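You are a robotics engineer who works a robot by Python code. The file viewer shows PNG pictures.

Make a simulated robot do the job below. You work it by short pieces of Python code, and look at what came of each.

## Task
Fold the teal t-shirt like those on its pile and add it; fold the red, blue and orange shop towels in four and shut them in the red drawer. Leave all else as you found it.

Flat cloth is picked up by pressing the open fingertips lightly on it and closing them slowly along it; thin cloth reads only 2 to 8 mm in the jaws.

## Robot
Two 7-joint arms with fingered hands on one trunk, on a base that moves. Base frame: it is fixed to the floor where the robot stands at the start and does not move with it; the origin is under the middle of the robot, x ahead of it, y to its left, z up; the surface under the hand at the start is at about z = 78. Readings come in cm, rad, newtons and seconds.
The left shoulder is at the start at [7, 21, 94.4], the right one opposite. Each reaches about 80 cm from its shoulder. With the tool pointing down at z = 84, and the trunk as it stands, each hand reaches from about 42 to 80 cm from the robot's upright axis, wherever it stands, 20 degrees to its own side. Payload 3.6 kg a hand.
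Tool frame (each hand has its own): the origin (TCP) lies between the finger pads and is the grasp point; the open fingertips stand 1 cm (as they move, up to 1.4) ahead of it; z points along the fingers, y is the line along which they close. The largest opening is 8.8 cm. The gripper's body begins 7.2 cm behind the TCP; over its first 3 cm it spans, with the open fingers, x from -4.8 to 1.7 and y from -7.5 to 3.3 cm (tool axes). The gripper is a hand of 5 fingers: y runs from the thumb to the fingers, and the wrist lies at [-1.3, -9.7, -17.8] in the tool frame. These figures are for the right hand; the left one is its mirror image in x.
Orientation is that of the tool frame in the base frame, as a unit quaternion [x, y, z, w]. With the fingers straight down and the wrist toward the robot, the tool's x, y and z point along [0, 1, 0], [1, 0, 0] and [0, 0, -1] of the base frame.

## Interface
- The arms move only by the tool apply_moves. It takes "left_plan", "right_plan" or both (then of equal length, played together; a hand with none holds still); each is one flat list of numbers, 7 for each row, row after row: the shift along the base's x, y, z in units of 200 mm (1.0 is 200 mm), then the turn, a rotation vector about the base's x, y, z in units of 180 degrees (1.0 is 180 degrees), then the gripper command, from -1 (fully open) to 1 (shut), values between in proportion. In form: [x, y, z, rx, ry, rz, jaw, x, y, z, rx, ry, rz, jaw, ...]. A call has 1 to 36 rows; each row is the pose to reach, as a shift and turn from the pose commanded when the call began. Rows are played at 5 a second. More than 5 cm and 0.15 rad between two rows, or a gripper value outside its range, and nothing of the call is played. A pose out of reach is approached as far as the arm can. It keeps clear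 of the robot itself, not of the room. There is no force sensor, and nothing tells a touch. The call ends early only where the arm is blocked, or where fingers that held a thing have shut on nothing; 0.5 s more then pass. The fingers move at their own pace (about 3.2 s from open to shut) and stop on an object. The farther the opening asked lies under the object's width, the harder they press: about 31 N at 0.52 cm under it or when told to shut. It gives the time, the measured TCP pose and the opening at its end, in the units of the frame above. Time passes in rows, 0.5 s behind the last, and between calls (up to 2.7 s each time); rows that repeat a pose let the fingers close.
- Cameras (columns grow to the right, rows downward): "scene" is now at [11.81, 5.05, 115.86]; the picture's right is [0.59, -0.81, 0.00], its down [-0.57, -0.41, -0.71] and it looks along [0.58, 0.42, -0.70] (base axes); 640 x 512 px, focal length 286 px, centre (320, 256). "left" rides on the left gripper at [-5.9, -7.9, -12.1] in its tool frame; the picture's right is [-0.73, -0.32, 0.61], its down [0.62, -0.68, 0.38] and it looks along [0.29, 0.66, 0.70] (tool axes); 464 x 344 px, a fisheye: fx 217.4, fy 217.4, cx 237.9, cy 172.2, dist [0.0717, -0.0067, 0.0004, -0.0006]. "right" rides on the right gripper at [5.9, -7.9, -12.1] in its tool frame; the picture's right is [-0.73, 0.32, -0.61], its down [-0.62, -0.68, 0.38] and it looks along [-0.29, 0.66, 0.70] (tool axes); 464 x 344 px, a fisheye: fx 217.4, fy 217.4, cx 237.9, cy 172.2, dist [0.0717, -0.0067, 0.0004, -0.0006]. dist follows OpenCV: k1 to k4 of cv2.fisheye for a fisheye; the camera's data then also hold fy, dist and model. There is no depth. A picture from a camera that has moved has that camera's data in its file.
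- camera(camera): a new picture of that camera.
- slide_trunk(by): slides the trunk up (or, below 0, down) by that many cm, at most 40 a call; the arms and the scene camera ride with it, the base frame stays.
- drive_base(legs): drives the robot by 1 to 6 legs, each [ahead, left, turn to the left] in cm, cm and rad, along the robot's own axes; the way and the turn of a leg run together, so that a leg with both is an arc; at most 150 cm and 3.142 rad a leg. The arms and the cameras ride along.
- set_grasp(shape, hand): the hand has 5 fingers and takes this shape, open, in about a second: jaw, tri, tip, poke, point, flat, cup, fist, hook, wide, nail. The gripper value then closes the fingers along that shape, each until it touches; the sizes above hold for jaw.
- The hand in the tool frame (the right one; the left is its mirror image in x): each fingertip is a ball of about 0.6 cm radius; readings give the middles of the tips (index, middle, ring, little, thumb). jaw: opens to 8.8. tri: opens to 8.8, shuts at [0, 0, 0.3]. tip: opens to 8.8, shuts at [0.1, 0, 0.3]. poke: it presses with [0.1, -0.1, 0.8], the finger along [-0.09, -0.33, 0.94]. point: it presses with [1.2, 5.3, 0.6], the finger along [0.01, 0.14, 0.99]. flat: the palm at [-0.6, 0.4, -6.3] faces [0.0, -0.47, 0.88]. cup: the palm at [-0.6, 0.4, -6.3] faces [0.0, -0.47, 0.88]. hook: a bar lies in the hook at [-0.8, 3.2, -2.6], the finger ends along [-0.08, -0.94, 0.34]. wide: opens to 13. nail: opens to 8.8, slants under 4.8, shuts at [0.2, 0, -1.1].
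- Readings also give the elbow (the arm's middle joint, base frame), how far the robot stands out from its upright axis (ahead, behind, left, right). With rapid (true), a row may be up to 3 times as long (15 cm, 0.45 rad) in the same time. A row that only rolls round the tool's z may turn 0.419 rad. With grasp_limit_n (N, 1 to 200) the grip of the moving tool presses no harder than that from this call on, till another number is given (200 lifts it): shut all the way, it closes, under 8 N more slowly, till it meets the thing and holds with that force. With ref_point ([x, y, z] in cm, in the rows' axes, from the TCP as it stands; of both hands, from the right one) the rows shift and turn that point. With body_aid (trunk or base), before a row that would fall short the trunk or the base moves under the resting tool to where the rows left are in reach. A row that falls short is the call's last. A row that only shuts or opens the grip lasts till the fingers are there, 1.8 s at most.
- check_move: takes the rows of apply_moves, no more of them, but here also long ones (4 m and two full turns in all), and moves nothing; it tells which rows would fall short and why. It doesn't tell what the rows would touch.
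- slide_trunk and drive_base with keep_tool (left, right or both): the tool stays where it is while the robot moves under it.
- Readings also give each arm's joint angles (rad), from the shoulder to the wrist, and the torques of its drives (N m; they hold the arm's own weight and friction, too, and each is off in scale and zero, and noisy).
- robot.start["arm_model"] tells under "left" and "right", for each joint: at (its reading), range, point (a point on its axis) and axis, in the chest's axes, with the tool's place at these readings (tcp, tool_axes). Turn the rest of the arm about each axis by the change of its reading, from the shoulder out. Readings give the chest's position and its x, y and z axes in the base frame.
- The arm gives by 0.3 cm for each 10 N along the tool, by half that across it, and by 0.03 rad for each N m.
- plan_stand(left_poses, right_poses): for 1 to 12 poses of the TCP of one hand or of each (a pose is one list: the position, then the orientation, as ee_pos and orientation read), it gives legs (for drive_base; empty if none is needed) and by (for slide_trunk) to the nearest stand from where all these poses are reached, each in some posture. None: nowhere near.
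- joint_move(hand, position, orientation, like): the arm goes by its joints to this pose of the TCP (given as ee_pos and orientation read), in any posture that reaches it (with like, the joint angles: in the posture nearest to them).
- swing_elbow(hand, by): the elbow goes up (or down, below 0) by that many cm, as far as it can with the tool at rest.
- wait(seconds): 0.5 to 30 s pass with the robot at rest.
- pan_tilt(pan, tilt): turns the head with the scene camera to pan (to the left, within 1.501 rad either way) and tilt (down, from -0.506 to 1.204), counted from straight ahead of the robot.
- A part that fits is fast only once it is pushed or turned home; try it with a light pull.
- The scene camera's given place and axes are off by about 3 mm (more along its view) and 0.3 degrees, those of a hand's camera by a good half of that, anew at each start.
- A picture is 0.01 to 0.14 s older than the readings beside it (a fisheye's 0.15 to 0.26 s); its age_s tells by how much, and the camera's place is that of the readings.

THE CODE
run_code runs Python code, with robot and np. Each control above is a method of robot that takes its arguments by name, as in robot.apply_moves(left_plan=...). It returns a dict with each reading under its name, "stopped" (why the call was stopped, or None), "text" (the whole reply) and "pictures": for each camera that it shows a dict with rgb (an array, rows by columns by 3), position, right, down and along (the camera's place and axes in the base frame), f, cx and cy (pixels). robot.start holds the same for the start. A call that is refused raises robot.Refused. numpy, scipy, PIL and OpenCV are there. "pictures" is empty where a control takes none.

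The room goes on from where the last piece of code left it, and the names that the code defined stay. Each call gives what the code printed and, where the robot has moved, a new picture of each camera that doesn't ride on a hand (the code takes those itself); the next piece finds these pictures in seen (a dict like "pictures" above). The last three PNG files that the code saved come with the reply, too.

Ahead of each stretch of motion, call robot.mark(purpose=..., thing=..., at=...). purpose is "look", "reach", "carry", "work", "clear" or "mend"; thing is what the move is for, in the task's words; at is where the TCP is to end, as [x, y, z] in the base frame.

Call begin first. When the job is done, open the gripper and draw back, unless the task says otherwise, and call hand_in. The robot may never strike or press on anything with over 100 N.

Request:
begin()

```text
The code runs in /workdir/runs/start0.
clock: 0.0
left_ee_pos: [31.25, 46.9, 79.67]
left_orientation: [0.707, 0.707, -0.001, 0.0]
left_grip_width: 8.77
left_shape: jaw
left_fingertips: [[-0.56, 4.87, 0.19], [0.89, 5.03, 0.33], [2.29, 5.0, 0.0], [3.56, 4.74, -1.59], [-0.05, -4.98, 0.06]]
left_joint angles: [-1.037, 0.97, 1.4, 2.262, 1.45, -1.328, 0.099]
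left_joint torques: [0.02, 6.13, 4.73, 0.37, 0.06, 0.53, 0.06]
left_elbow: [-5.6, 48.0, 86.4]
right_ee_pos: [55.82, 10.81, 89.12]
right_orientation: [0.708, 0.707, -0.001, 0.0]
right_grip_width: 8.77
right_shape: jaw
right_fingertips: [[0.5, 4.94, 0.17], [-0.89, 4.97, 0.34], [-2.27, 4.99, 0.03], [-3.6, 4.78, -1.63], [0.03, -5.02, 0.08]]
right_joint angles: [2.169, -0.059, -1.962, 1.309, -1.515, 1.183, -1.773]
right_joint torques: [12.86, 3.24, 2.92, -3.4, -0.54, -0.27, -0.14]
right_elbow: [32.8, -16.5, 110.7]
trunk travel left (down, up): [-48.0, 46.0]
robot x, y, heading: [-0.12, -0.07, 0.001]
stands out: [62.0, 27.0, 55.0, 27.0]
chest position: [0.17, 0.19, 94.43]
chest axes: [[1.0, -0.0001, -0.0017], [0.0001, 1.0, -0.002], [0.0017, 0.002, 1.0]]
head pan, tilt: [0.632, 0.775]
at 0 s; pictures: scene
```

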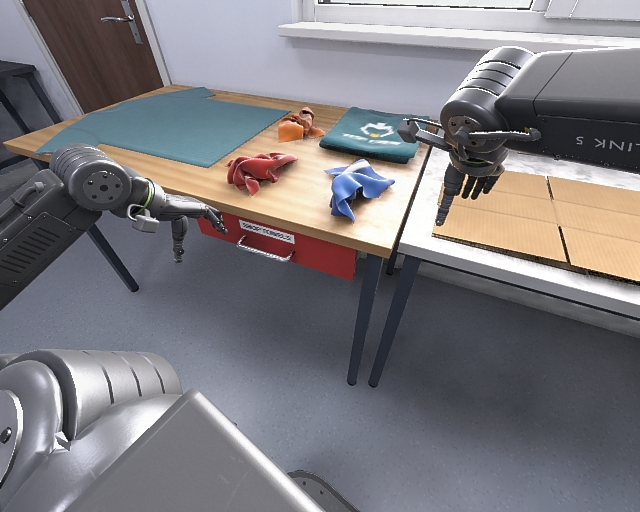

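```python
import numpy as np, cv2, os, json
from PIL import Image
print({k:(v if k not in('pictures','text') else '...') for k,v in robot.start.items()})
print(robot.start['pictures'].keys())
p=robot.start['pictures']['scene']
print({k:v for k,v in p.items() if k!='rgb'})
def save(p,name,scale=2,crop=None):
    im=p['rgb'] if isinstance(p,dict) else p
    if crop is not None:
        x0,y0,x1,y1=crop; im=im[y0:y1,x0:x1]
    im=cv2.resize(np.ascontiguousarray(im),None,fx=scale,fy=scale,interpolation=cv2.INTER_CUBIC)
    Image.fromarray(im).save(name)
save(p,'a.png',3,(0,40,460,320))
for c in ['left','right']:
    r=robot.camera(camera=c); q=r['pictures'][c]
    print({k:v for k,v in q.items() if k!='rgb'})
    save(q,c+'.png',2)
```

```text
{'stopped': None, 'text': '...', 'clock': 0.0, 'left_ee_pos': [31.25, 46.9, 79.67], 'left_orientation': [0.707, 0.707, -0.001, 0.0], 'left_grip_width': 8.77, 'left_shape': 'jaw', 'left_fingertips': [[-0.56, 4.87, 0.19], [0.89, 5.03, 0.33], [2.29, 5.0, 0.0], [3.56, 4.74, -1.59], [-0.05, -4.98, 0.06]], 'left_joint angles': [-1.037, 0.97, 1.4, 2.262, 1.45, -1.328, 0.099], 'left_joint torques': [0.02, 6.13, 4.73, 0.37, 0.06, 0.53, 0.06], 'left_elbow': [-5.6, 48.0, 86.4], 'right_ee_pos': [55.82, 10.81, 89.12], 'right_orientation': [0.708, 0.707, -0.001, 0.0], 'right_grip_width': 8.77, 'right_shape': 'jaw', 'right_fingertips': [[0.5, 4.94, 0.17], [-0.89, 4.97, 0.34], [-2.27, 4.99, 0.03], [-3.6, 4.78, -1.63], [0.03, -5.02, 0.08]], 'right_joint angles': [2.169, -0.059, -1.962, 1.309, -1.515, 1.183, -1.773], 'right_joint torques': [12.86, 3.24, 2.92, -3.4, -0.54, -0.27, -0.14], 'right_elbow': [32.8, -16.5, 110.7], 'trunk travel left (down, up)': [-48.0, 46.0], 'robot x, y, heading': [-0.12, -0.07, 0.001], 'stands out': [62.0, 27.0, 55.0, 27.0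], 'chest position': [0.17, 0.19, 94.43], 'chest axes': [[1.0, -0.0001, -0.0017], [0.0001, 1.0, -0.002], [0.0017, 0.002, 1.0]], 'head pan, tilt': [0.632, 0.775], 'pictures': '...', 'arm_model': {'left': {'at': [-1.0369, 0.9704, 1.40045, 2.26282, 1.45002, -1.32802, 0.10036], 'range': [[-1.15192, 2.96706], [-0.40143, 2.56563], [-2.56563, 2.56563], [0.03491, 2.51327], [-2.86234, 2.86234], [-1.41372, 1.41372], [-3.00197, 3.00197]], 'point': [[6.84, 14.05, 0.05], [6.84, 20.84, 0.07], [2.37, 28.44, -2.57], [-5.78, 47.79, -7.94], [3.12, 49.76, -4.43], [21.24, 47.8, 3.31], [24.56, 47.81, -1.07]], 'axis': [[0.0, -1.0, -0.002], [0.5104, 0.0017, -0.86], [0.4858, -0.8257, 0.2867], [0.3827, -0.0939, -0.9191], [-0.915, 0.0986, -0.3911], [-0.0803, -0.9948, -0.0629], [-0.6036, -0.0017, 0.7973]], 'slides': [False, False, False, False, False, False, False], 'tcp': [30.97, 46.58, -14.45], 'tool_axes': [[0.0004, 1.0, 0.0024], [1.0, -0.0004, 0.0023], [0.0023, 0.0024, -1.0]]}, 'right': {'at': [2.16875, -0.05969, -1.9614, 1.30865, -1.51529, 1.18403, -1.77325], 'range': [[-1.15192, 2.96706], [-0.40143, 2.56563], [-2.56563, 2.56563], [0.03491, 2.51327], [-2.86234, 2.86234], [-1.41372, 1.41372], [-3.00197, 3.00197]], 'point': [[6.84, -14.42, 0.0], [6.84, -21.22, -0.02], [14.42, -20.68, 5.17], [32.61, -16.73, 16.27], [38.31, -8.81, 16.38], [45.78, 9.16, 12.7], [49.1, 9.17, 8.32]], 'axis': [[0.0, -1.0, -0.002], [0.5643, 0.0016, -0.8255], [0.8241, 0.0585, 0.5634], [-0.5406, 0.3785, 0.7513], [0.3771, 0.9073, -0.1858], [-0.7808, 0.2036, -0.5906], [0.6035, 0.0016, -0.7973]], 'slides': [False, False, False, False, False, False, False], 'tcp': [55.51, 10.46, -5.06], 'tool_axes': [[0.0011, 1.0, 0.0028], [1.0, -0.0011, 0.0021], [0.0022, 0.0028, -1.0]]}}}
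dict_keys(['scene', 'right', 'left'])
{'position': array([ 11.81,   5.05, 115.86]), 'right': array([ 5.900e-01, -8.074e-01,  6.000e-04]), 'down': array([-0.5664, -0.4144, -0.7124]), 'along': array([ 0.5754,  0.4199, -0.7018]), 'f': 285.8, 'cx': 320.0, 'cy': 256.0, 'age_s': 0.05}
{'position': array([23.29, 41.03, 91.78]), 'right': array([-0.3252, -0.727 , -0.6048]), 'down': array([-0.6816,  0.6235, -0.3829]), 'along': array([ 0.6555,  0.2877, -0.6983]), 'f': 217.4, 'cx': 237.9, 'cy': 172.2, 'fy': 217.4, 'dist': array([ 0.0717, -0.0067,  0.0004, -0.0006]), 'model': 'fisheye', 'age_s': 0.219}
{'position': array([ 47.93,  16.71, 101.17]), 'right': array([ 0.3232, -0.7253,  0.6078]), 'down': array([-0.6834, -0.6232, -0.3803]), 'along': array([ 0.6546, -0.2925, -0.6971]), 'f': 217.4, 'cx': 237.9, 'cy': 172.2, 'fy': 217.4, 'dist': array([ 0.0717, -0.0067,  0.0004, -0.0006]), 'model': 'fisheye', 'age_s': 0.23}
at 0 s; pictures: a.png, left.png, right.png
```

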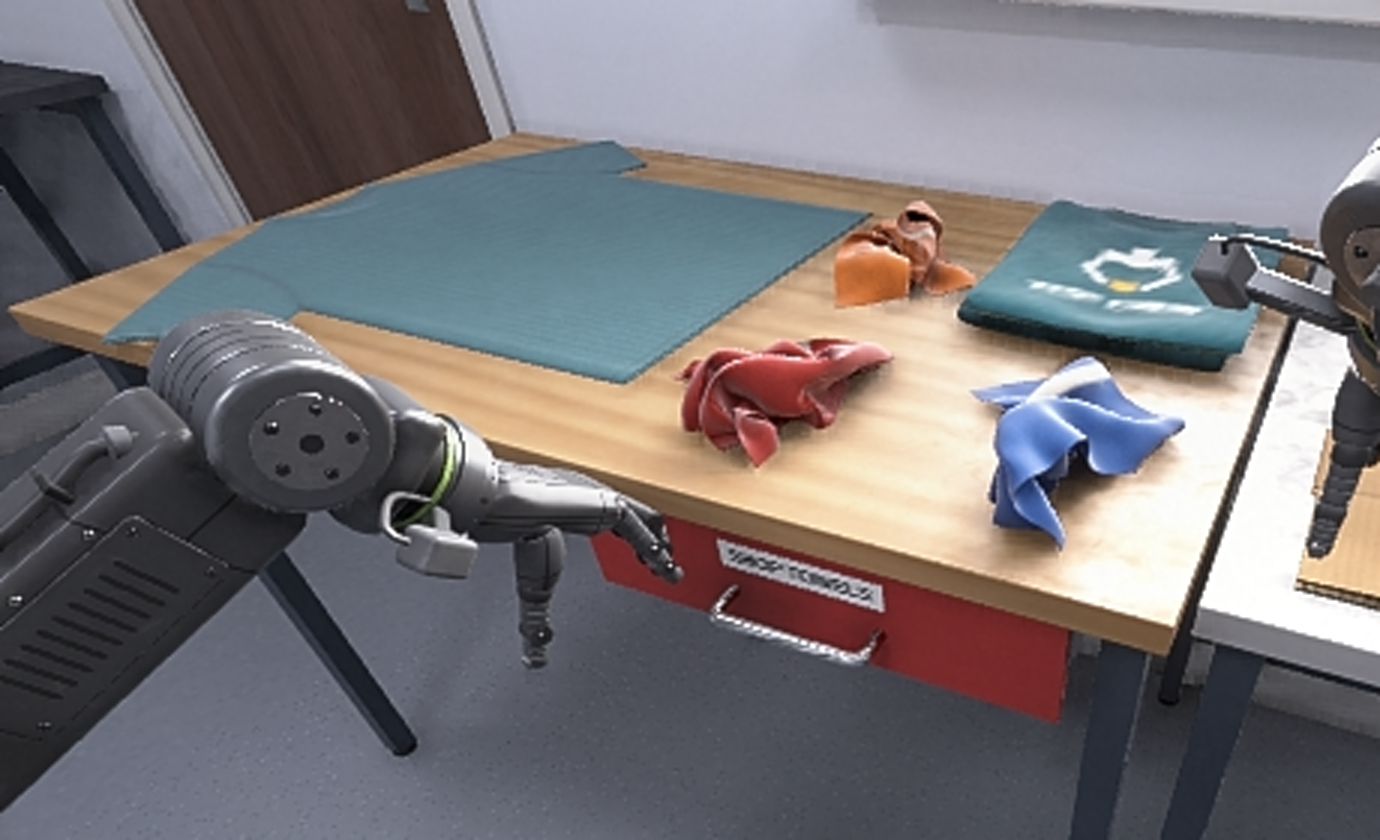

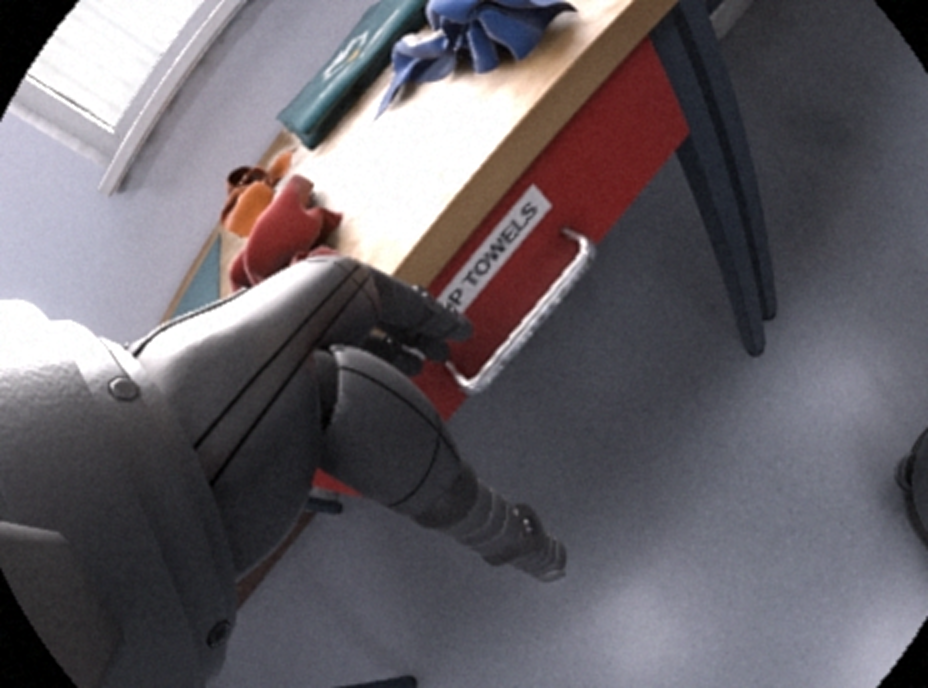

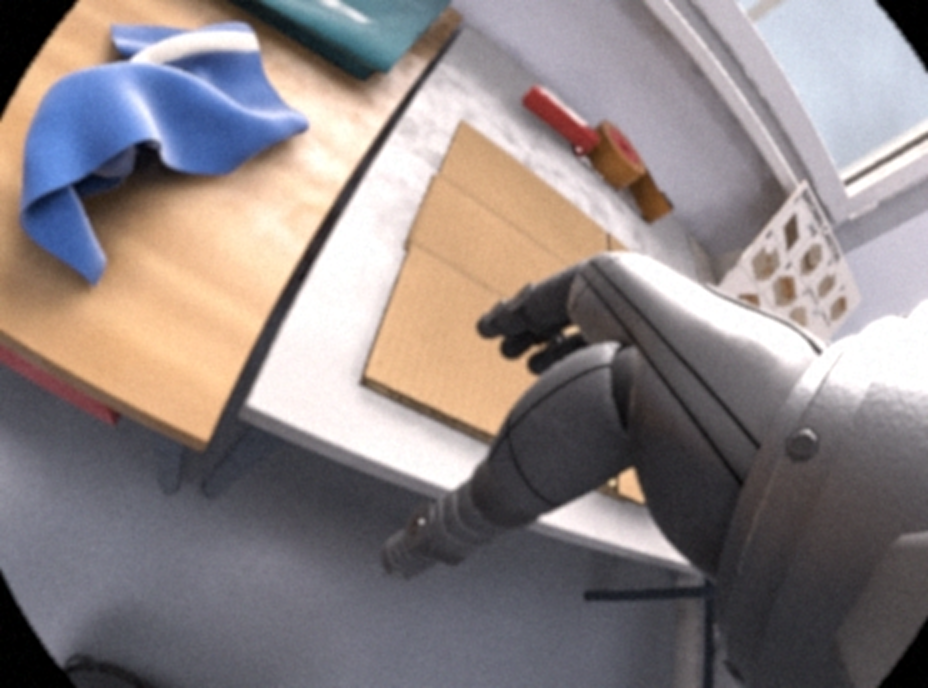

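```python
from scipy.spatial.transform import Rotation as Rot, Slerp
def ray(p,u,v):
    if p.get('model')=='fisheye':
        x=(u-p['cx'])/p['f']; y=(v-p['cy'])/p['fy']; td=np.hypot(x,y); k=p['dist']; t=td
        for _ in range(20):
            f=t*(1+k[0]*t**2+k[1]*t**4+k[2]*t**6+k[3]*t**8)-td
            df=1+3*k[0]*t**2+5*k[1]*t**4+7*k[2]*t**6+9*k[3]*t**8
            t-=f/df
        s=np.sin(t)/max(td,1e-9)
        d=x*s*p['right']+y*s*p['down']+np.cos(t)*p['along']
    else:
        d=(u-p['cx'])/p['f']*p['right']+(v-p['cy'])/p['f']*p['down']+p['along']
    return d/np.linalg.norm(d)
def proj(p,P):
    P=np.asarray(P,float); D=P-p['position']
    x=D@p['right']; y=D@p['down']; z=D@p['along']
    if p.get('model')=='fisheye':
        r=np.hypot(x,y); t=np.arctan2(r,z); k=p['dist']
        td=t*(1+k[0]*t**2+k[1]*t**4+k[2]*t**6+k[3]*t**8)
        s=td/np.maximum(r,1e-9)
        return np.stack([p['cx']+p['f']*x*s,p['cy']+p['fy']*y*s],-1)
    zz=np.where(z>1e-3,z,1e-3)
    return np.stack([p['cx']+p['f']*x/zz,p['cy']+p['f']*y/zz],-1)
def onz(p,u,v,z):
    d=ray(p,u,v); t=(z-p['position'][2])/d[2]; return p['position']+t*d
def tri(*obs):
    A=np.zeros((3,3)); b=np.zeros(3)
    for p,u,v in obs:
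        d=ray(p,u,v); M=np.eye(3)-np.outer(d,d); A+=M; b+=M@p['position']
    X=np.linalg.solve(A,b)
    return X.round(2),[float(np.linalg.norm(proj(p,X)-[u,v]).round(1)) for p,u,v in obs]
def ortho(p,xr,yr,z,s=8,name=None,grid=10):
    # top view: up = +x, left = +y
    xs=np.arange(xr[1],xr[0],-1/s); ys=np.arange(yr[1],yr[0],-1/s)
    X,Y=np.meshgrid(xs,ys,indexing='ij'); P=np.stack([X,Y,np.full_like(X,z)],-1)
    uv=proj(p,P).astype(np.float32)
    im=cv2.remap(np.ascontiguousarray(p['rgb']),uv[...,0],uv[...,1],cv2.INTER_CUBIC)
    raw=im.copy()
    if grid:
        ov=im.copy()
        for x in np.arange(np.ceil(xr[0]/grid)*grid,xr[1],grid):
            r=int(round((xr[1]-x)*s)); cv2.line(ov,(0,r),(im.shape[1],r),(255,255,255),1)
        for y in np.arange(np.ceil(yr[0]/grid)*grid,yr[1],grid):
            c=int(round((yr[1]-y)*s)); cv2.line(ov,(c,0),(c,im.shape[0]),(255,255,255),1)
        im=cv2.addWeighted(im,0.7,ov,0.3,0)
        for x in np.arange(np.ceil(xr[0]/grid)*grid,xr[1],grid):
            r=int(round((xr[1]-x)*s)); cv2.putText(im,'%g'%x,(2,r-2),0,0.45,(255,255,0),1,cv2.LINE_AA)
        for y in np.arange(np.ceil(yr[0]/grid)*grid,yr[1],grid):
            c=int(round((yr[1]-y)*s)); cv2.putText(im,'%g'%y,(c+2,12),0,0.45,(255,255,0),1,cv2.LINE_AA)
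    if name: Image.fromarray(im).save(name)
    return raw
S0=robot.start['pictures']['scene']; L0=robot.start['pictures']['left']; R0=robot.start['pictures']['right']
print('table corner',tri((S0,391,249.5),(R0,102,221)))
print('blue tip',tri((S0,353.7,222),(R0,47.5,142)))
print('blue tip2',tri((S0,394.7,181.5),(R0,153,62)))
print('handle R',tri((S0,288,260),(L0,295,125)))
print('handle L',tri((S0,238,245),(L0,236,194)))
print('drawer corner',tri((S0,353,280),(L0,344,66)))
ortho(S0,(30,140),(0,180),75,6,'o.png')
```

```text
table corner (array([52.78, 17.87, 77.62]), [0.3, 0.6])
blue tip (array([55.2 , 27.76, 78.27]), [0.3, 0.6])
blue tip2 (array([75.1 , 28.04, 78.65]), [0.5, 0.8])
handle R (array([46.03, 39.49, 67.27]), [0.0, 0.0])
handle L (array([42.35, 52.58, 67.94]), [0.5, 0.8])
drawer corner (array([52.57, 25.02, 63.7 ]), [0.2, 0.3])
at 0 s; pictures: o.png
```

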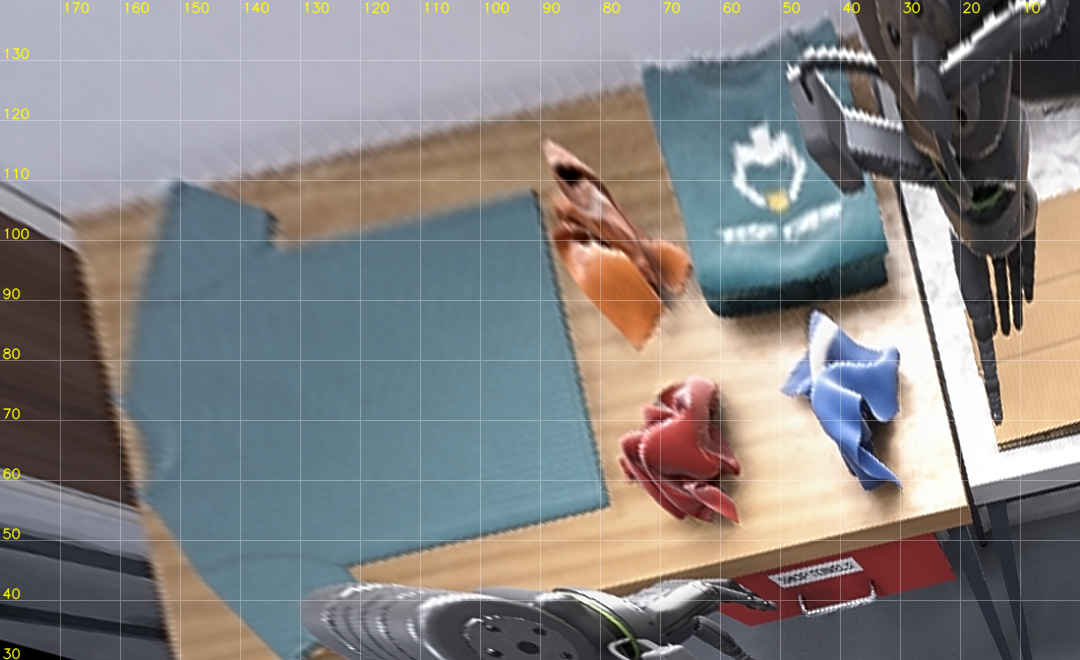

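```python
ZT=77.75
for n,(u,v) in dict(FR=(391,249.5),FL=(3.5,142.5),BL=(171,84),hemN=(208.5,166.5),hemF=(290,111),pitN=(100,143.5),pitF=(208,98),slFa=(205,87),slFb=(215,94),slN=(35,153)).items():
    print(n,onz(S0,u,v,ZT).round(1))
save(S0,'a.png',6,(260,85,450,235))
ortho(S0,(20,130),(0,170),ZT,7,'o.png')
```

```text
FR [52.7 17.8 77.8]
FL [ 25.2 139.4  77.8]
BL [ 96.7 157.   77.8]
hemN [53.4 73.9 77.8]
hemF [101.5  85.1  77.8]
pitN [ 42.9 113.9  77.8]
pitF [ 93.1 124.4  77.8]
slFa [103.1 139.4  77.8]
slFb [ 98.7 126.6  77.8]
slN [ 28.2 122.6  77.8]
at 0 s; pictures: a.png, o.png
```

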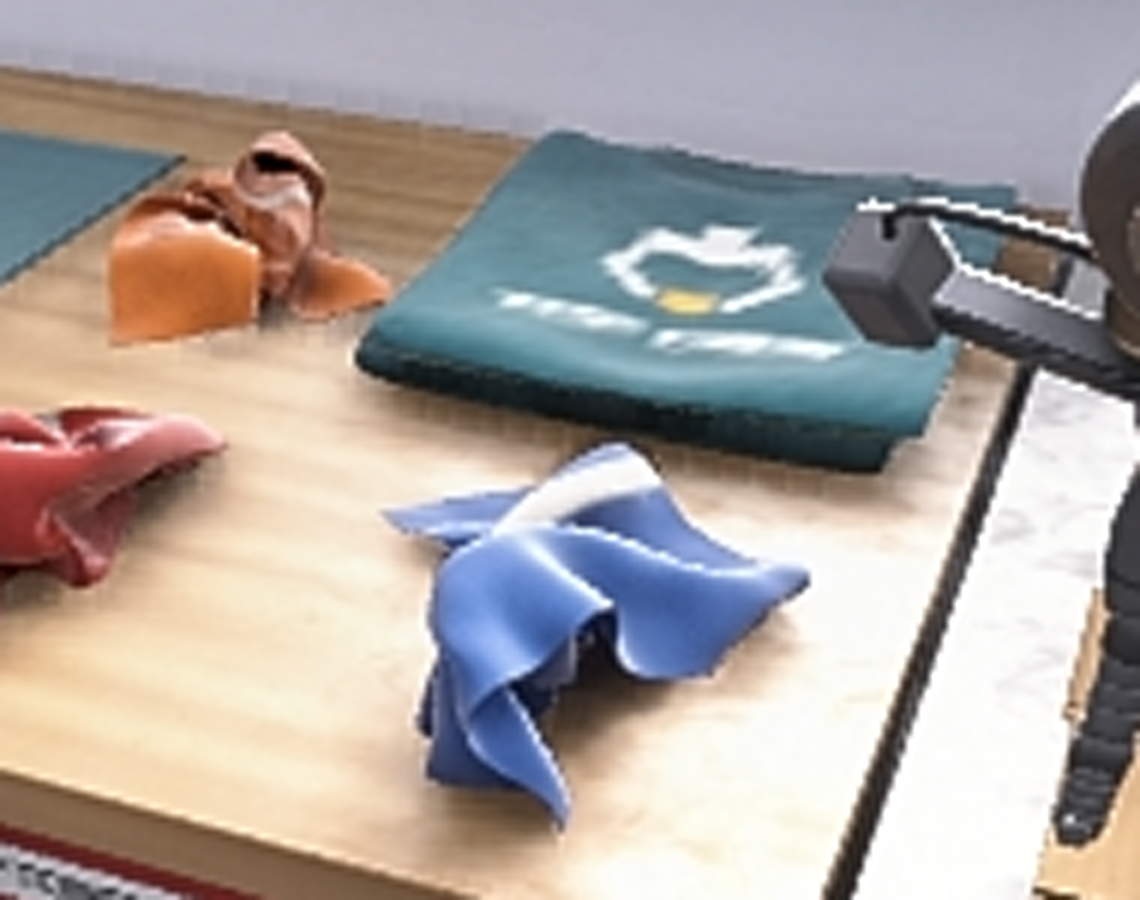

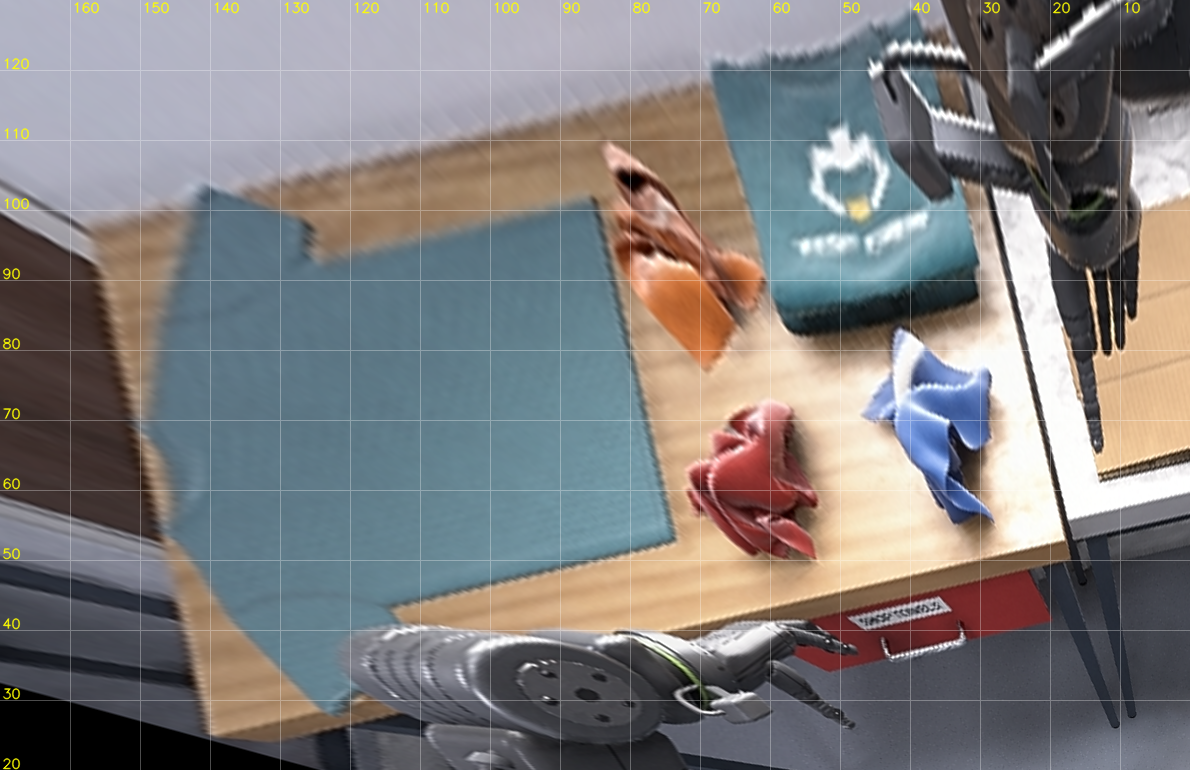

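```python
TH=np.arctan2(27.5,121.6); O=np.array([52.75,17.85,0.]); RT=Rot.from_euler('z',TH).as_matrix()
def T2B(a,b=None,z=None):
    v=np.array(a,float) if b is None else np.array([a,b,z],float)
    return v@RT.T+O
def B2T(P): return (np.asarray(P,float)-O)@RT
def orthoT(p,ar,br,z,s=8,name=None,grid=10,marks=()):
    As=ar[1]-np.arange(int((ar[1]-ar[0])*s))/s; Bs=br[1]-np.arange(int((br[1]-br[0])*s))/s
    A,B=np.meshgrid(As,Bs,indexing='ij'); P=T2B(np.stack([A,B,np.full_like(A,z)],-1))
    uv=proj(p,P).astype(np.float32)
    im=cv2.remap(np.ascontiguousarray(p['rgb']),uv[...,0],uv[...,1],cv2.INTER_CUBIC); raw=im.copy()
    if grid:
        ov=im.copy()
        ga=np.arange(np.ceil(ar[0]/grid)*grid,ar[1],grid); gb=np.arange(np.ceil(br[0]/grid)*grid,br[1],grid)
        for x in ga: r=int(round((ar[1]-x)*s)); cv2.line(ov,(0,r),(im.shape[1],r),(255,255,255),1)
        for y in gb: c=int(round((br[1]-y)*s)); cv2.line(ov,(c,0),(c,im.shape[0]),(255,255,255),1)
        im=cv2.addWeighted(im,0.75,ov,0.25,0)
        for x in ga: r=int(round((ar[1]-x)*s)); cv2.putText(im,'%g'%x,(2,r-2),0,0.45,(255,255,0),1,cv2.LINE_AA)
        for y in gb: c=int(round((br[1]-y)*s)); cv2.putText(im,'%g'%y,(c+2,12),0,0.45,(255,255,0),1,cv2.LINE_AA)
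    for m in marks: cv2.circle(im,(int(round((br[1]-m[1])*s)),int(round((ar[1]-m[0])*s))),4,(255,0,255),1,cv2.LINE_AA)
    if name: Image.fromarray(im).save(name)
    return raw
def pxT(p,u,v,z=None): return B2T(onz(p,u,v,ZT if z is None else z)).round(1)
AM={h:{k:np.array(v,float) for k,v in robot.start['arm_model'][h].items()} for h in('left','right')}
def rodr(a,t):
    K=np.array([[0,-a[2],a[1]],[a[2],0,-a[0]],[-a[1],a[0],0]]); return np.eye(3)+np.sin(t)*K+(1-np.cos(t))*K@K
for h in AM: AM[h]['axis']/=np.linalg.norm(AM[h]['axis'],axis=1)[:,None]
def fk(h,q):
    m=AM[h]; R=np.eye(3); t=np.zeros(3); pts=[]; axs=[]
    for i in range(7):
        pts.append(R@m['point'][i]+t); axs.append(R@m['axis'][i])
        Ri=rodr(m['axis'][i],q[i]-m['at'][i]); ti=m['point'][i]-Ri@m['point'][i]
        t=R@ti+t; R=R@Ri
    return R@m['tcp']+t, R@m['tool_axes'].T, np.array(pts), np.array(axs)
def ik(h,P,Rm,q0,it=60,margin=0.02):
    m=AM[h]; q=np.array(q0,float); lo=m['range'][:,0]+margin; hi=m['range'][:,1]-margin
    for _ in range(it):
        p,R,pts,axs=fk(h,q)
        e=np.r_[(P-p)/30,Rot.from_matrix(Rm@R.T).as_rotvec()]
        if np.linalg.norm(e)<1e-3: break
        J=np.vstack([np.cross(axs,p-pts).T/30,axs.T])
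        free=np.ones(7,bool)
        for k in range(3):
            Jf=J*free
            dq=Jf.T@np.linalg.solve(Jf@Jf.T+1e-3*np.eye(6),e)
            bad=((q<=lo+1e-6)&(dq<0))|((q>=hi-1e-6)&(dq>0))
            if not bad.any(): break
            free&=~bad
        n=np.abs(dq).max()
        if n>0.3: dq*=0.3/n
        q=np.clip(q+dq,lo,hi)
    p,R,pts,axs=fk(h,q)
    return q,np.linalg.norm(P-p),np.linalg.norm(Rot.from_matrix(Rm@R.T).as_rotvec()),pts
RD=np.array([[0,1,0],[1,0,0],[0,0,-1.]])  # columns: tool x,y,z (fingers down)
def Rloc(yaw=0,pitch=0,roll=0):
    # yaw: deg to the left; pitch: deg the fingers lean forward; roll: deg about forward axis (+: fingers lean to the left)
    return (Rot.from_euler('z',yaw,degrees=True)*Rot.from_euler('y',-pitch,degrees=True)*Rot.from_euler('x',roll,degrees=True)).as_matrix()@RD
rng=np.random.default_rng(0)
def ik_any(h,P,Rm,n=12):
    m=AM[h]; out=[]
    for k in range(n):
        q0=m['at'] if k==0 else rng.uniform(m['range'][:,0],m['range'][:,1])*0.7
        q,ep,er,pts=ik(h,P,Rm,q0)
        if ep<0.1 and er<0.01: out.append((q,pts))
    return out
for h in AM:
    q=np.zeros(7); p,R,pts,axs=fk(h,q); print(h,p.round(1)); print(pts.round(1)); print(axs.round(2)); print(R.round(2))
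for pitch in (0,30,60):
  for dz in (16,30,40,50):
    ok=[x for x in range(10,92,3) if ik_any('left',np.array([x,21,-dz]),Rloc(0,pitch),4)]
    print(pitch,dz,ok[:1],ok[-1:])
orthoT(S0,(-10,90),(-10,130),ZT,8,'o.png')
```

```text
left [  4.   19.7 -79.8]
[[  6.8  14.    0. ]
 [  6.8  20.8   0.1]
 [  6.9  20.9  -9.1]
 [  9.8  20.9 -30.6]
 [  6.9  20.9 -39.9]
 [  6.9  21.  -59.7]
 [  6.9  21.  -65.2]]
[[ 0. -1. -0.]
 [ 1. -0.  0.]
 [-0. -0.  1.]
 [ 0. -1. -0.]
 [-0. -0.  1.]
 [ 0. -1. -0.]
 [-0. -0.  1.]]
[[-0.   0.8 -0.6]
 [ 1.   0.   0. ]
 [ 0.  -0.6 -0.8]]
right [  4.  -19.8 -79.8]
[[  6.8 -14.4   0. ]
 [  6.8 -21.2  -0. ]
 [  6.9 -21.2  -9.2]
 [  9.8 -21.2 -30.7]
 [  6.9 -21.1 -40. ]
 [  6.9 -21.1 -59.8]
 [  7.  -21.1 -65.3]]
[[ 0. -1. -0.]
 [-1. -0. -0.]
 [ 0.  0. -1.]
 [-0. -1. -0.]
 [ 0.  0. -1.]
 [-0. -1. -0.]
 [ 0.  0. -1.]]
[[ 0.   0.8 -0.6]
 [ 1.   0.   0. ]
 [ 0.  -0.6 -0.8]]
0 16 [43] [76]
0 30 [40] [73]
0 40 [28] [70]
0 50 [10] [67]
30 16 [49] [82]
30 30 [40] [79]
30 40 [10] [76]
30 50 [10] [67]
60 16 [46] [85]
60 30 [19] [79]
60 40 [10] [70]
60 50 [10] [61]
at 0 s; pictures: o.png
```

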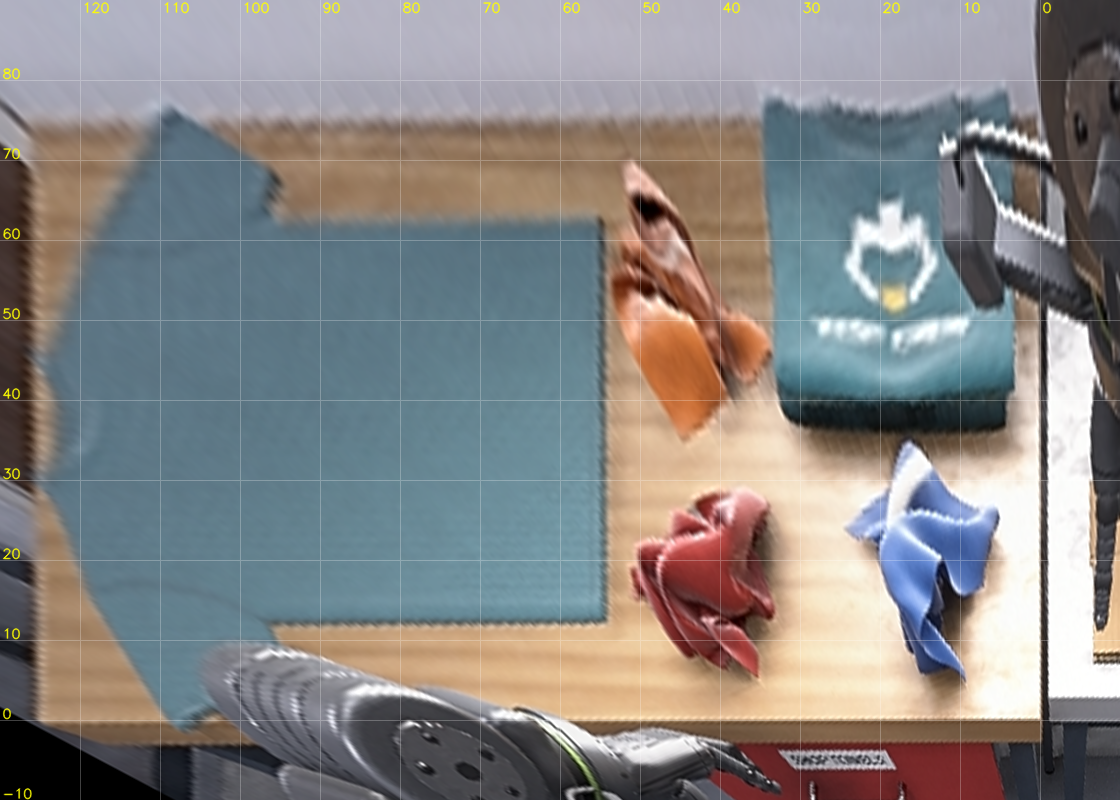

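```python
robot.mark(purpose="reach",thing="teal t-shirt",at=[31.3,46.9,103.7])
r=robot.slide_trunk(by=24)
print(r['text'])
S1=robot.camera(camera='scene')['pictures']['scene']
L1=robot.camera(camera='left')['pictures']['left']
R1=robot.camera(camera='right')['pictures']['right']
save(L1,'left.png');save(R1,'right.png')
orthoT(S1,(-10,90),(-10,130),ZT,8,'o.png')
```

```text
clock: 3.5
left_ee_pos: [31.31, 46.96, 103.62]
left_orientation: [0.707, 0.707, -0.002, 0.001]
left_grip_width: 8.77
left_shape: jaw
left_fingertips: [[-0.56, 4.87, 0.19], [0.89, 5.03, 0.33], [2.29, 5.0, 0.0], [3.56, 4.74, -1.59], [-0.05, -4.98, 0.06]]
left_joint angles: [-1.033, 0.97, 1.396, 2.262, 1.449, -1.33, 0.099]
left_joint torques: [0.59, 6.58, 4.8, 0.57, 0.12, 0.44, 0.07]
left_elbow: [-5.6, 48.0, 110.4]
right_ee_pos: [55.85, 10.83, 113.06]
right_orientation: [0.708, 0.707, -0.002, 0.001]
right_grip_width: 8.77
right_shape: jaw
right_fingertips: [[0.5, 4.94, 0.17], [-0.89, 4.97, 0.34], [-2.27, 4.99, 0.03], [-3.6, 4.78, -1.63], [0.03, -5.02, 0.08]]
right_joint angles: [2.169, -0.059, -1.963, 1.311, -1.515, 1.183, -1.773]
right_joint torques: [13.48, 3.63, 3.24, -3.08, -0.46, -0.24, -0.18]
right_elbow: [32.8, -16.5, 134.7]
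trunk travel left (down, up): [-72.0, 22.0]
robot x, y, heading: [-0.12, -0.07, 0.001]
stands out: [62.0, 27.0, 55.0, 27.0]
chest position: [0.22, 0.25, 118.44]
chest axes: [[1.0, -0.0001, -0.0018], [0.0001, 1.0, -0.0021], [0.0018, 0.0021, 1.0]]
head pan, tilt: [0.632, 0.775]
at 3 s; pictures: scene, left.png, right.png, o.png
```

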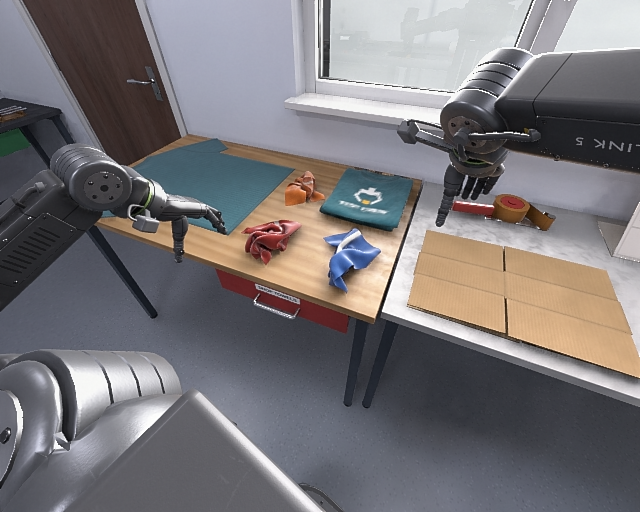

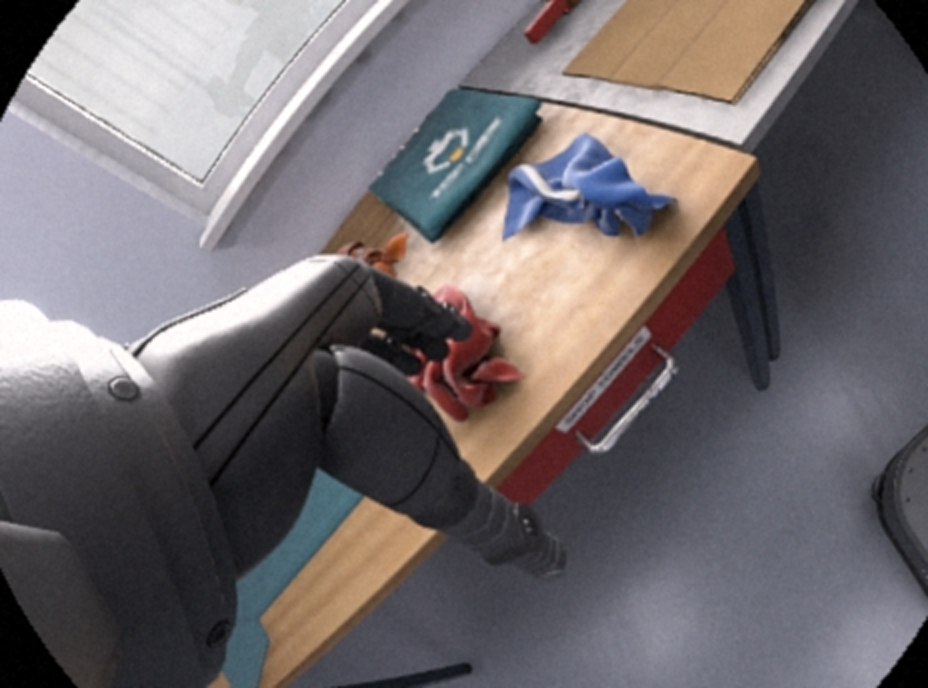

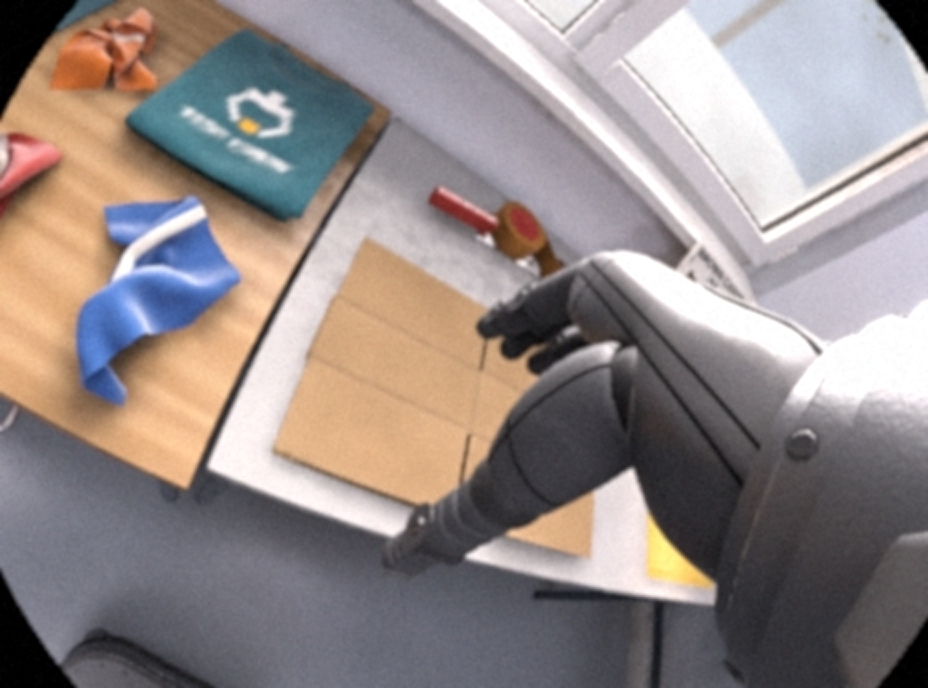

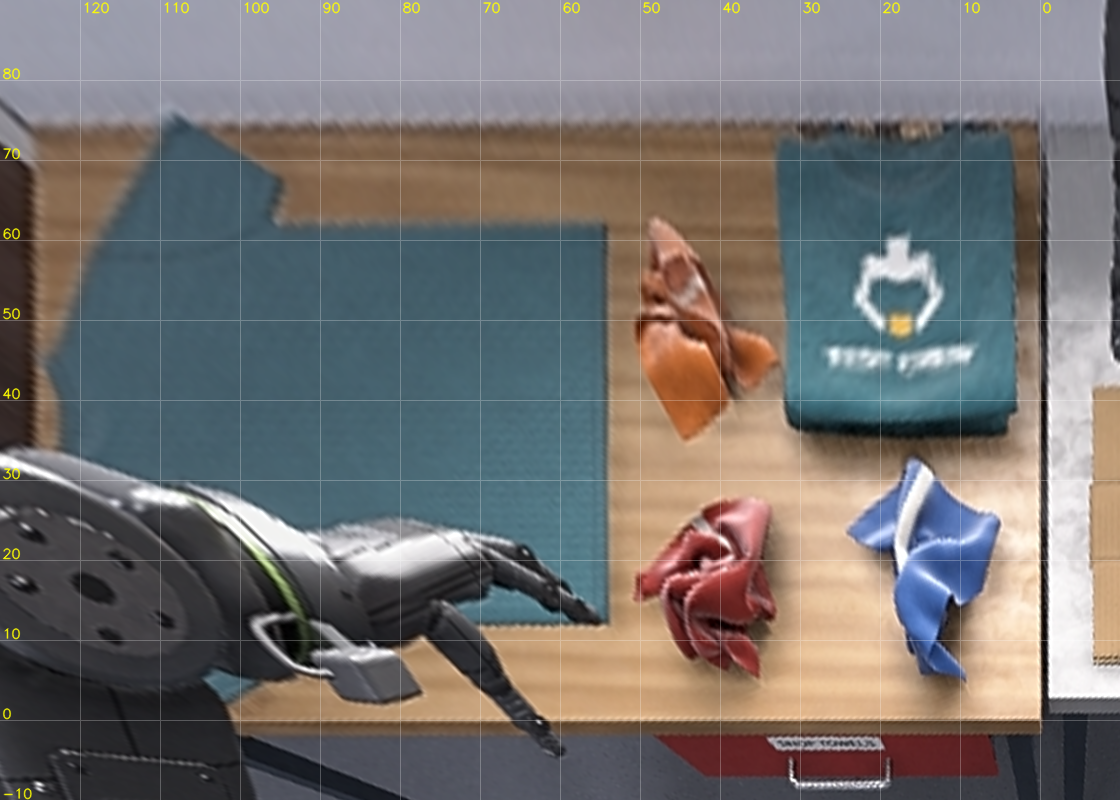

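```python
def oo(p,a,b,z=None):
    u,v=proj(p,T2B(a,b,ZT if z is None else z)); return (p,u,v)
def triT(*o):
    X,e=tri(*o); return B2T(X).round(1),e
print('yellow',triT(oo(S0,53,18.3),oo(S1,49.5,17.5),(R1,125,63.5),(L1,228.5,77)))
print('far left',triT(oo(S0,78,34.6),oo(S1,72.4,33),(R1,123,15)))
print('far right',triT(oo(S0,78.3,4.2),oo(S1,73.3,3.5)))
print('hemF',triT(oo(S0,62.6,54.8),oo(S1,62,54.3)))
print('hemN',triT(oo(S0,12.3,54.4),oo(S1,12,54.1)))
print('corner',triT((S0,391,249.5),(S1,375,317),(R0,102,221),(R1,94,243),(L1,378,78)))
print('handle R',triT((S0,288,260),(L0,295,125),(L1,337,185)))
print('handle L',triT((S0,238,245),(L0,236,194),(L1,297,225)))
print('drawer corner',triT((S0,353,280),(L0,344,66),(S1,347,333)))
print('leg foot',pxT(S1,349,405,0),pxT(S1,367,408,0),pxT(S1,155,317,0))
print('sill',triT((S0,279,25),(S1,286,99)))
for z in (10,20,30,40): print('base edge',z,onz(L1,437,247,z).round(1),onz(R1,52,316,z).round(1),onz(S1,302,484,z).round(1))
print('base corner',tri((L0,450,233),(L1,437,247)),tri((R0,38,328),(R1,52,316)),tri((S0,300,471),(S1,306,484)))
orthoT(S1,(25,80),(-5,45),80.5,18,'o.png',grid=5)
```

```text
yellow (array([44.4, 16.2, 81.1]), [0.5, 0.5, 1.0, 0.4])
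far left (array([64.5, 30.2, 81.9]), [0.5, 0.7, 1.3])
far right (array([66.1,  3.3, 81.6]), [0.6, 0.5])
hemF (array([60.9, 53.8, 78.4]), [0.2, 0.2])
hemN (array([11.5, 53.6, 78.3]), [0.0, 0.0])
corner (array([ 0.2, -0. , 77.8]), [1.3, 0.7, 2.1, 0.7, 0.7])
handle R (array([-2.2, 22.8, 67.4]), [1.6, 1.6, 2.5])
handle L (array([-2. , 36.4, 67.5]), [1.0, 0.8, 0.6])
drawer corner (array([ 1.5,  7. , 63.6]), [0.4, 0.3, 0.3])
leg foot [4.  2.3 0. ] [ 6.1 -5.6  0. ] [  4.3 119.9   0. ]
sill (array([ 71.1,  61.5, 103. ]), [0.7, 0.6])
base edge 10 [18.8 19.8 10. ] [21.1 17.6 10. ] [20.7 19.4 10. ]
base edge 20 [19.3 21.8 20. ] [23.5 17.5 20. ] [20.  18.3 20. ]
base edge 30 [19.7 23.8 30. ] [25.8 17.5 30. ] [19.3 17.2 30. ]
base edge 40 [20.1 25.9 40. ] [28.1 17.4 40. ] [18.6 16.1 40. ]
base corner (array([20.5 , 24.13, 30.82]), [3.1, 2.3]) (array([26.32, 18.2 , 31.08]), [3.1, 2.3]) (array([19.85, 16.62, 27.79]), [1.7, 1.4])
at 3 s; pictures: o.png
```

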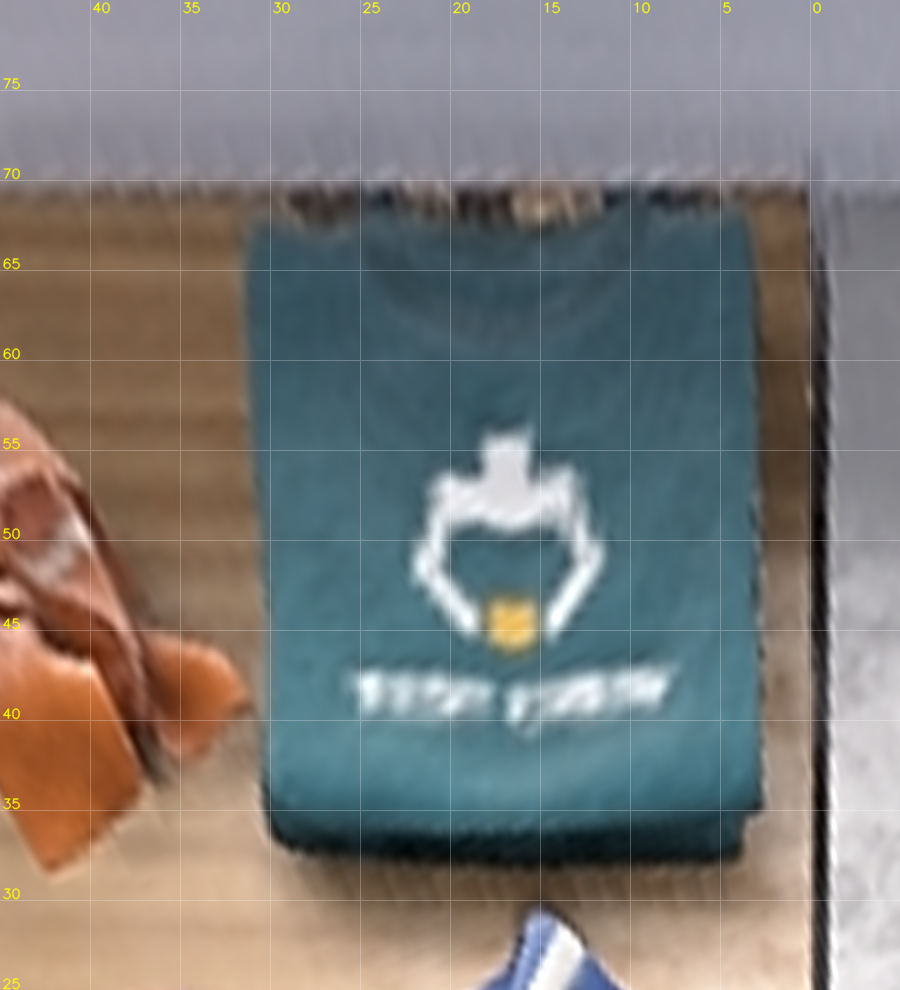

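```python
def vis_floor(p):
    im=orthoT(p,(-110,30),(-40,180),0,3,grid=0)
    As=30-np.arange(im.shape[0])/3; Bs=180-np.arange(im.shape[1])/3
    return im
im=np.vstack([vis_floor(S1),vis_floor(L1)])
for k in (0,420):
    cv2.circle(im,(int((180-81)*3),k+int((30+42)*3)),90,(255,255,0),1); cv2.circle(im,(int((180+5.8)*3),k+int((30+55.4)*3)),90,(0,255,0),1)
Image.fromarray(im).save('a.png')
def to_chest(PT,RTool,stand):
    a,b,hd,zc=stand; Rr=Rot.from_euler('z',hd,degrees=True).as_matrix()
    return Rr.T@(np.array(PT,float)-[a,b,zc]), Rr.T@RTool
def track(h,poses,stand,q0,verbose=True):
    q=np.array(q0); out=[]
    for PT,Rm in poses:
        P,Rc=to_chest(PT,Rm,stand); q,ep,er,pts=ik(h,P,Rc,q,it=100)
        out.append((ep,er))
        if verbose: print(h,np.round(PT,0),'err %.1f %.2f'%(ep,er),q.round(2),'elbow',(pts[3]+[0,0,stand[3]]).round(0))
    return q,out
st=(-42,81,0,118.4)
for h,pts in (('left',[(3,105,79),(-14,105,81),(0,105,97),(15,105,97),(28,105,82)]),('right',[(14,57,79),(-3,57,81),(3,57,88),(10,57,88),(16,57,81)])):
    track(h,[(p,Rloc(0,0)) for p in pts],st,AM[h]['at'])
    for p in pts[:2]:
        P,Rc=to_chest(p,Rloc(),st)
        for q,pp in ik_any(h,P,Rc,8): print('   ',p,q.round(2),pp[3].round(0))
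```

```text
left [  3 105  79] err 3.2 0.03 [-1.13  2.55  0.17  2.11  0.08 -0.68  2.47] elbow [ 31.  38. 127.]
left [-14 105  81] err 3.2 0.08 [-1.13  1.84  0.06  2.49 -0.22 -0.91  1.98] elbow [ 16.  50. 119.]
left [  0 105  97] err 0.0 0.00 [-0.55  2.38  0.16  2.44  0.68 -0.69  1.91] elbow [ 21.  42. 136.]
left [ 15 105  97] err 0.0 0.00 [-0.86  2.55  0.39  1.84  1.15 -0.47  1.46] elbow [ 28.  37. 134.]
left [ 28 105  82] err 11.7 0.07 [-1.13  2.55  0.42  1.55  0.91 -0.29  1.6 ] elbow [ 32.  37. 127.]
    (3, 105, 79) [-0.06 -0.    0.15  2.05  0.1  -1.35 -0.14] [  8.  21. -31.]
right [14 57 79] err 0.0 0.00 [ 1.68  0.66 -2.5   1.64 -2.62  0.56 -1.31] elbow [ 32. -39. 119.]
right [-3 57 81] err 0.2 0.01 [ 0.01  1.03 -0.58  2.28 -2.84  1.17 -2.15] elbow [ 10. -47. 101.]
right [ 3 57 88] err 0.0 0.00 [ 0.3   0.96 -0.55  2.24 -2.63  1.36 -2.28] elbow [ 15. -46. 101.]
right [10 57 88] err 0.0 0.00 [ 0.49  0.82 -0.6   1.97 -2.6   1.34 -2.42] elbow [ 19. -42. 100.]
right [16 57 81] err 0.0 0.00 [ 0.55  0.65 -0.68  1.59 -2.67  1.12 -2.54] elbow [ 22. -38.  98.]
    (14, 57, 79) [ 1.68  0.66 -2.5   1.64 -2.62  0.56 -1.31] [ 32. -39.   0.]
    (14, 57, 79) [ 0.31 -0.14  0.27  1.63 -0.04 -1.27 -0.29] [ 19. -18. -28.]
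    (14, 57, 79) [ 0.91  0.87 -1.34  1.63  0.56 -0.9   1.03] [ 25. -43. -13.]
    (14, 57, 79) [ 1.23  0.87 -1.79  1.63  0.6  -0.78  1.28] [ 27. -43.  -8.]
    (14, 57, 79) [ 0.42  0.61 -0.57  1.63  0.4  -1.12  0.56] [ 20. -38. -23.]
    (-3, 57, 81) [ 0.08  1.08 -0.68  2.29  0.27 -1.16  1.07] [ 10. -47. -16.]
    (-3, 57, 81) [-0.15  0.84 -0.36  2.29  0.26 -1.23  0.78] [  6. -43. -21.]
    (-3, 57, 81) [-0.18  0.77 -0.29  2.29  0.26 -1.25  0.7 ] [  6. -42. -23.]
at 3 s; pictures: a.png
```

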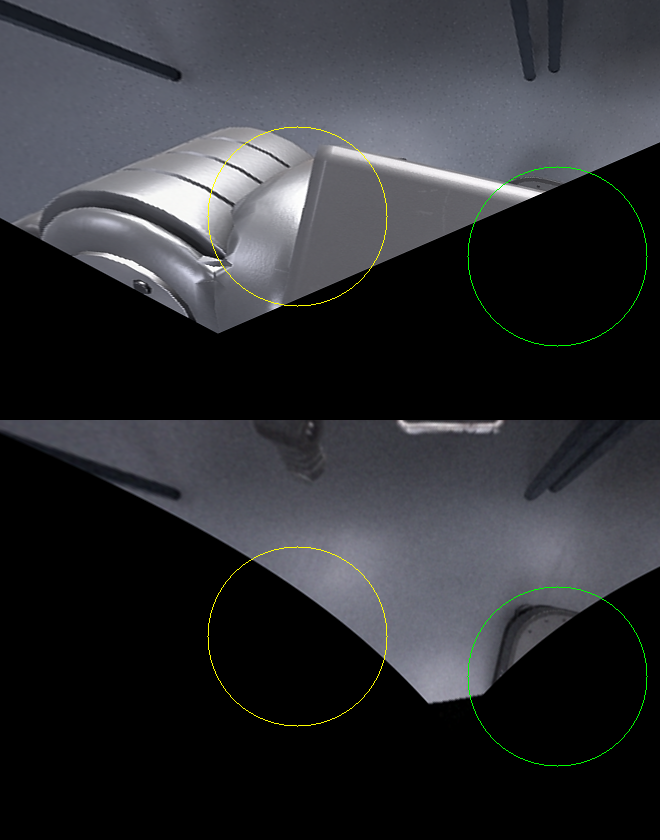

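```python
robot.mark(purpose="look",thing="way to the teal t-shirt",at=[31.3,46.9,103.7])
r=robot.pan_tilt(pan=1.45,tilt=0.55)
S2=robot.camera(camera='scene')['pictures']['scene']
print({k:v for k,v in S2.items() if k!='rgb'})
```

```text
{'position': array([  6.33,   9.2 , 141.83]), 'right': array([ 0.9927, -0.1209, -0.0015]), 'down': array([-0.0646, -0.52  , -0.8517]), 'along': array([ 0.1022,  0.8455, -0.524 ]), 'f': 285.8, 'cx': 320.0, 'cy': 256.0, 'age_s': 0.019}
at 5 s; pictures: scene
```

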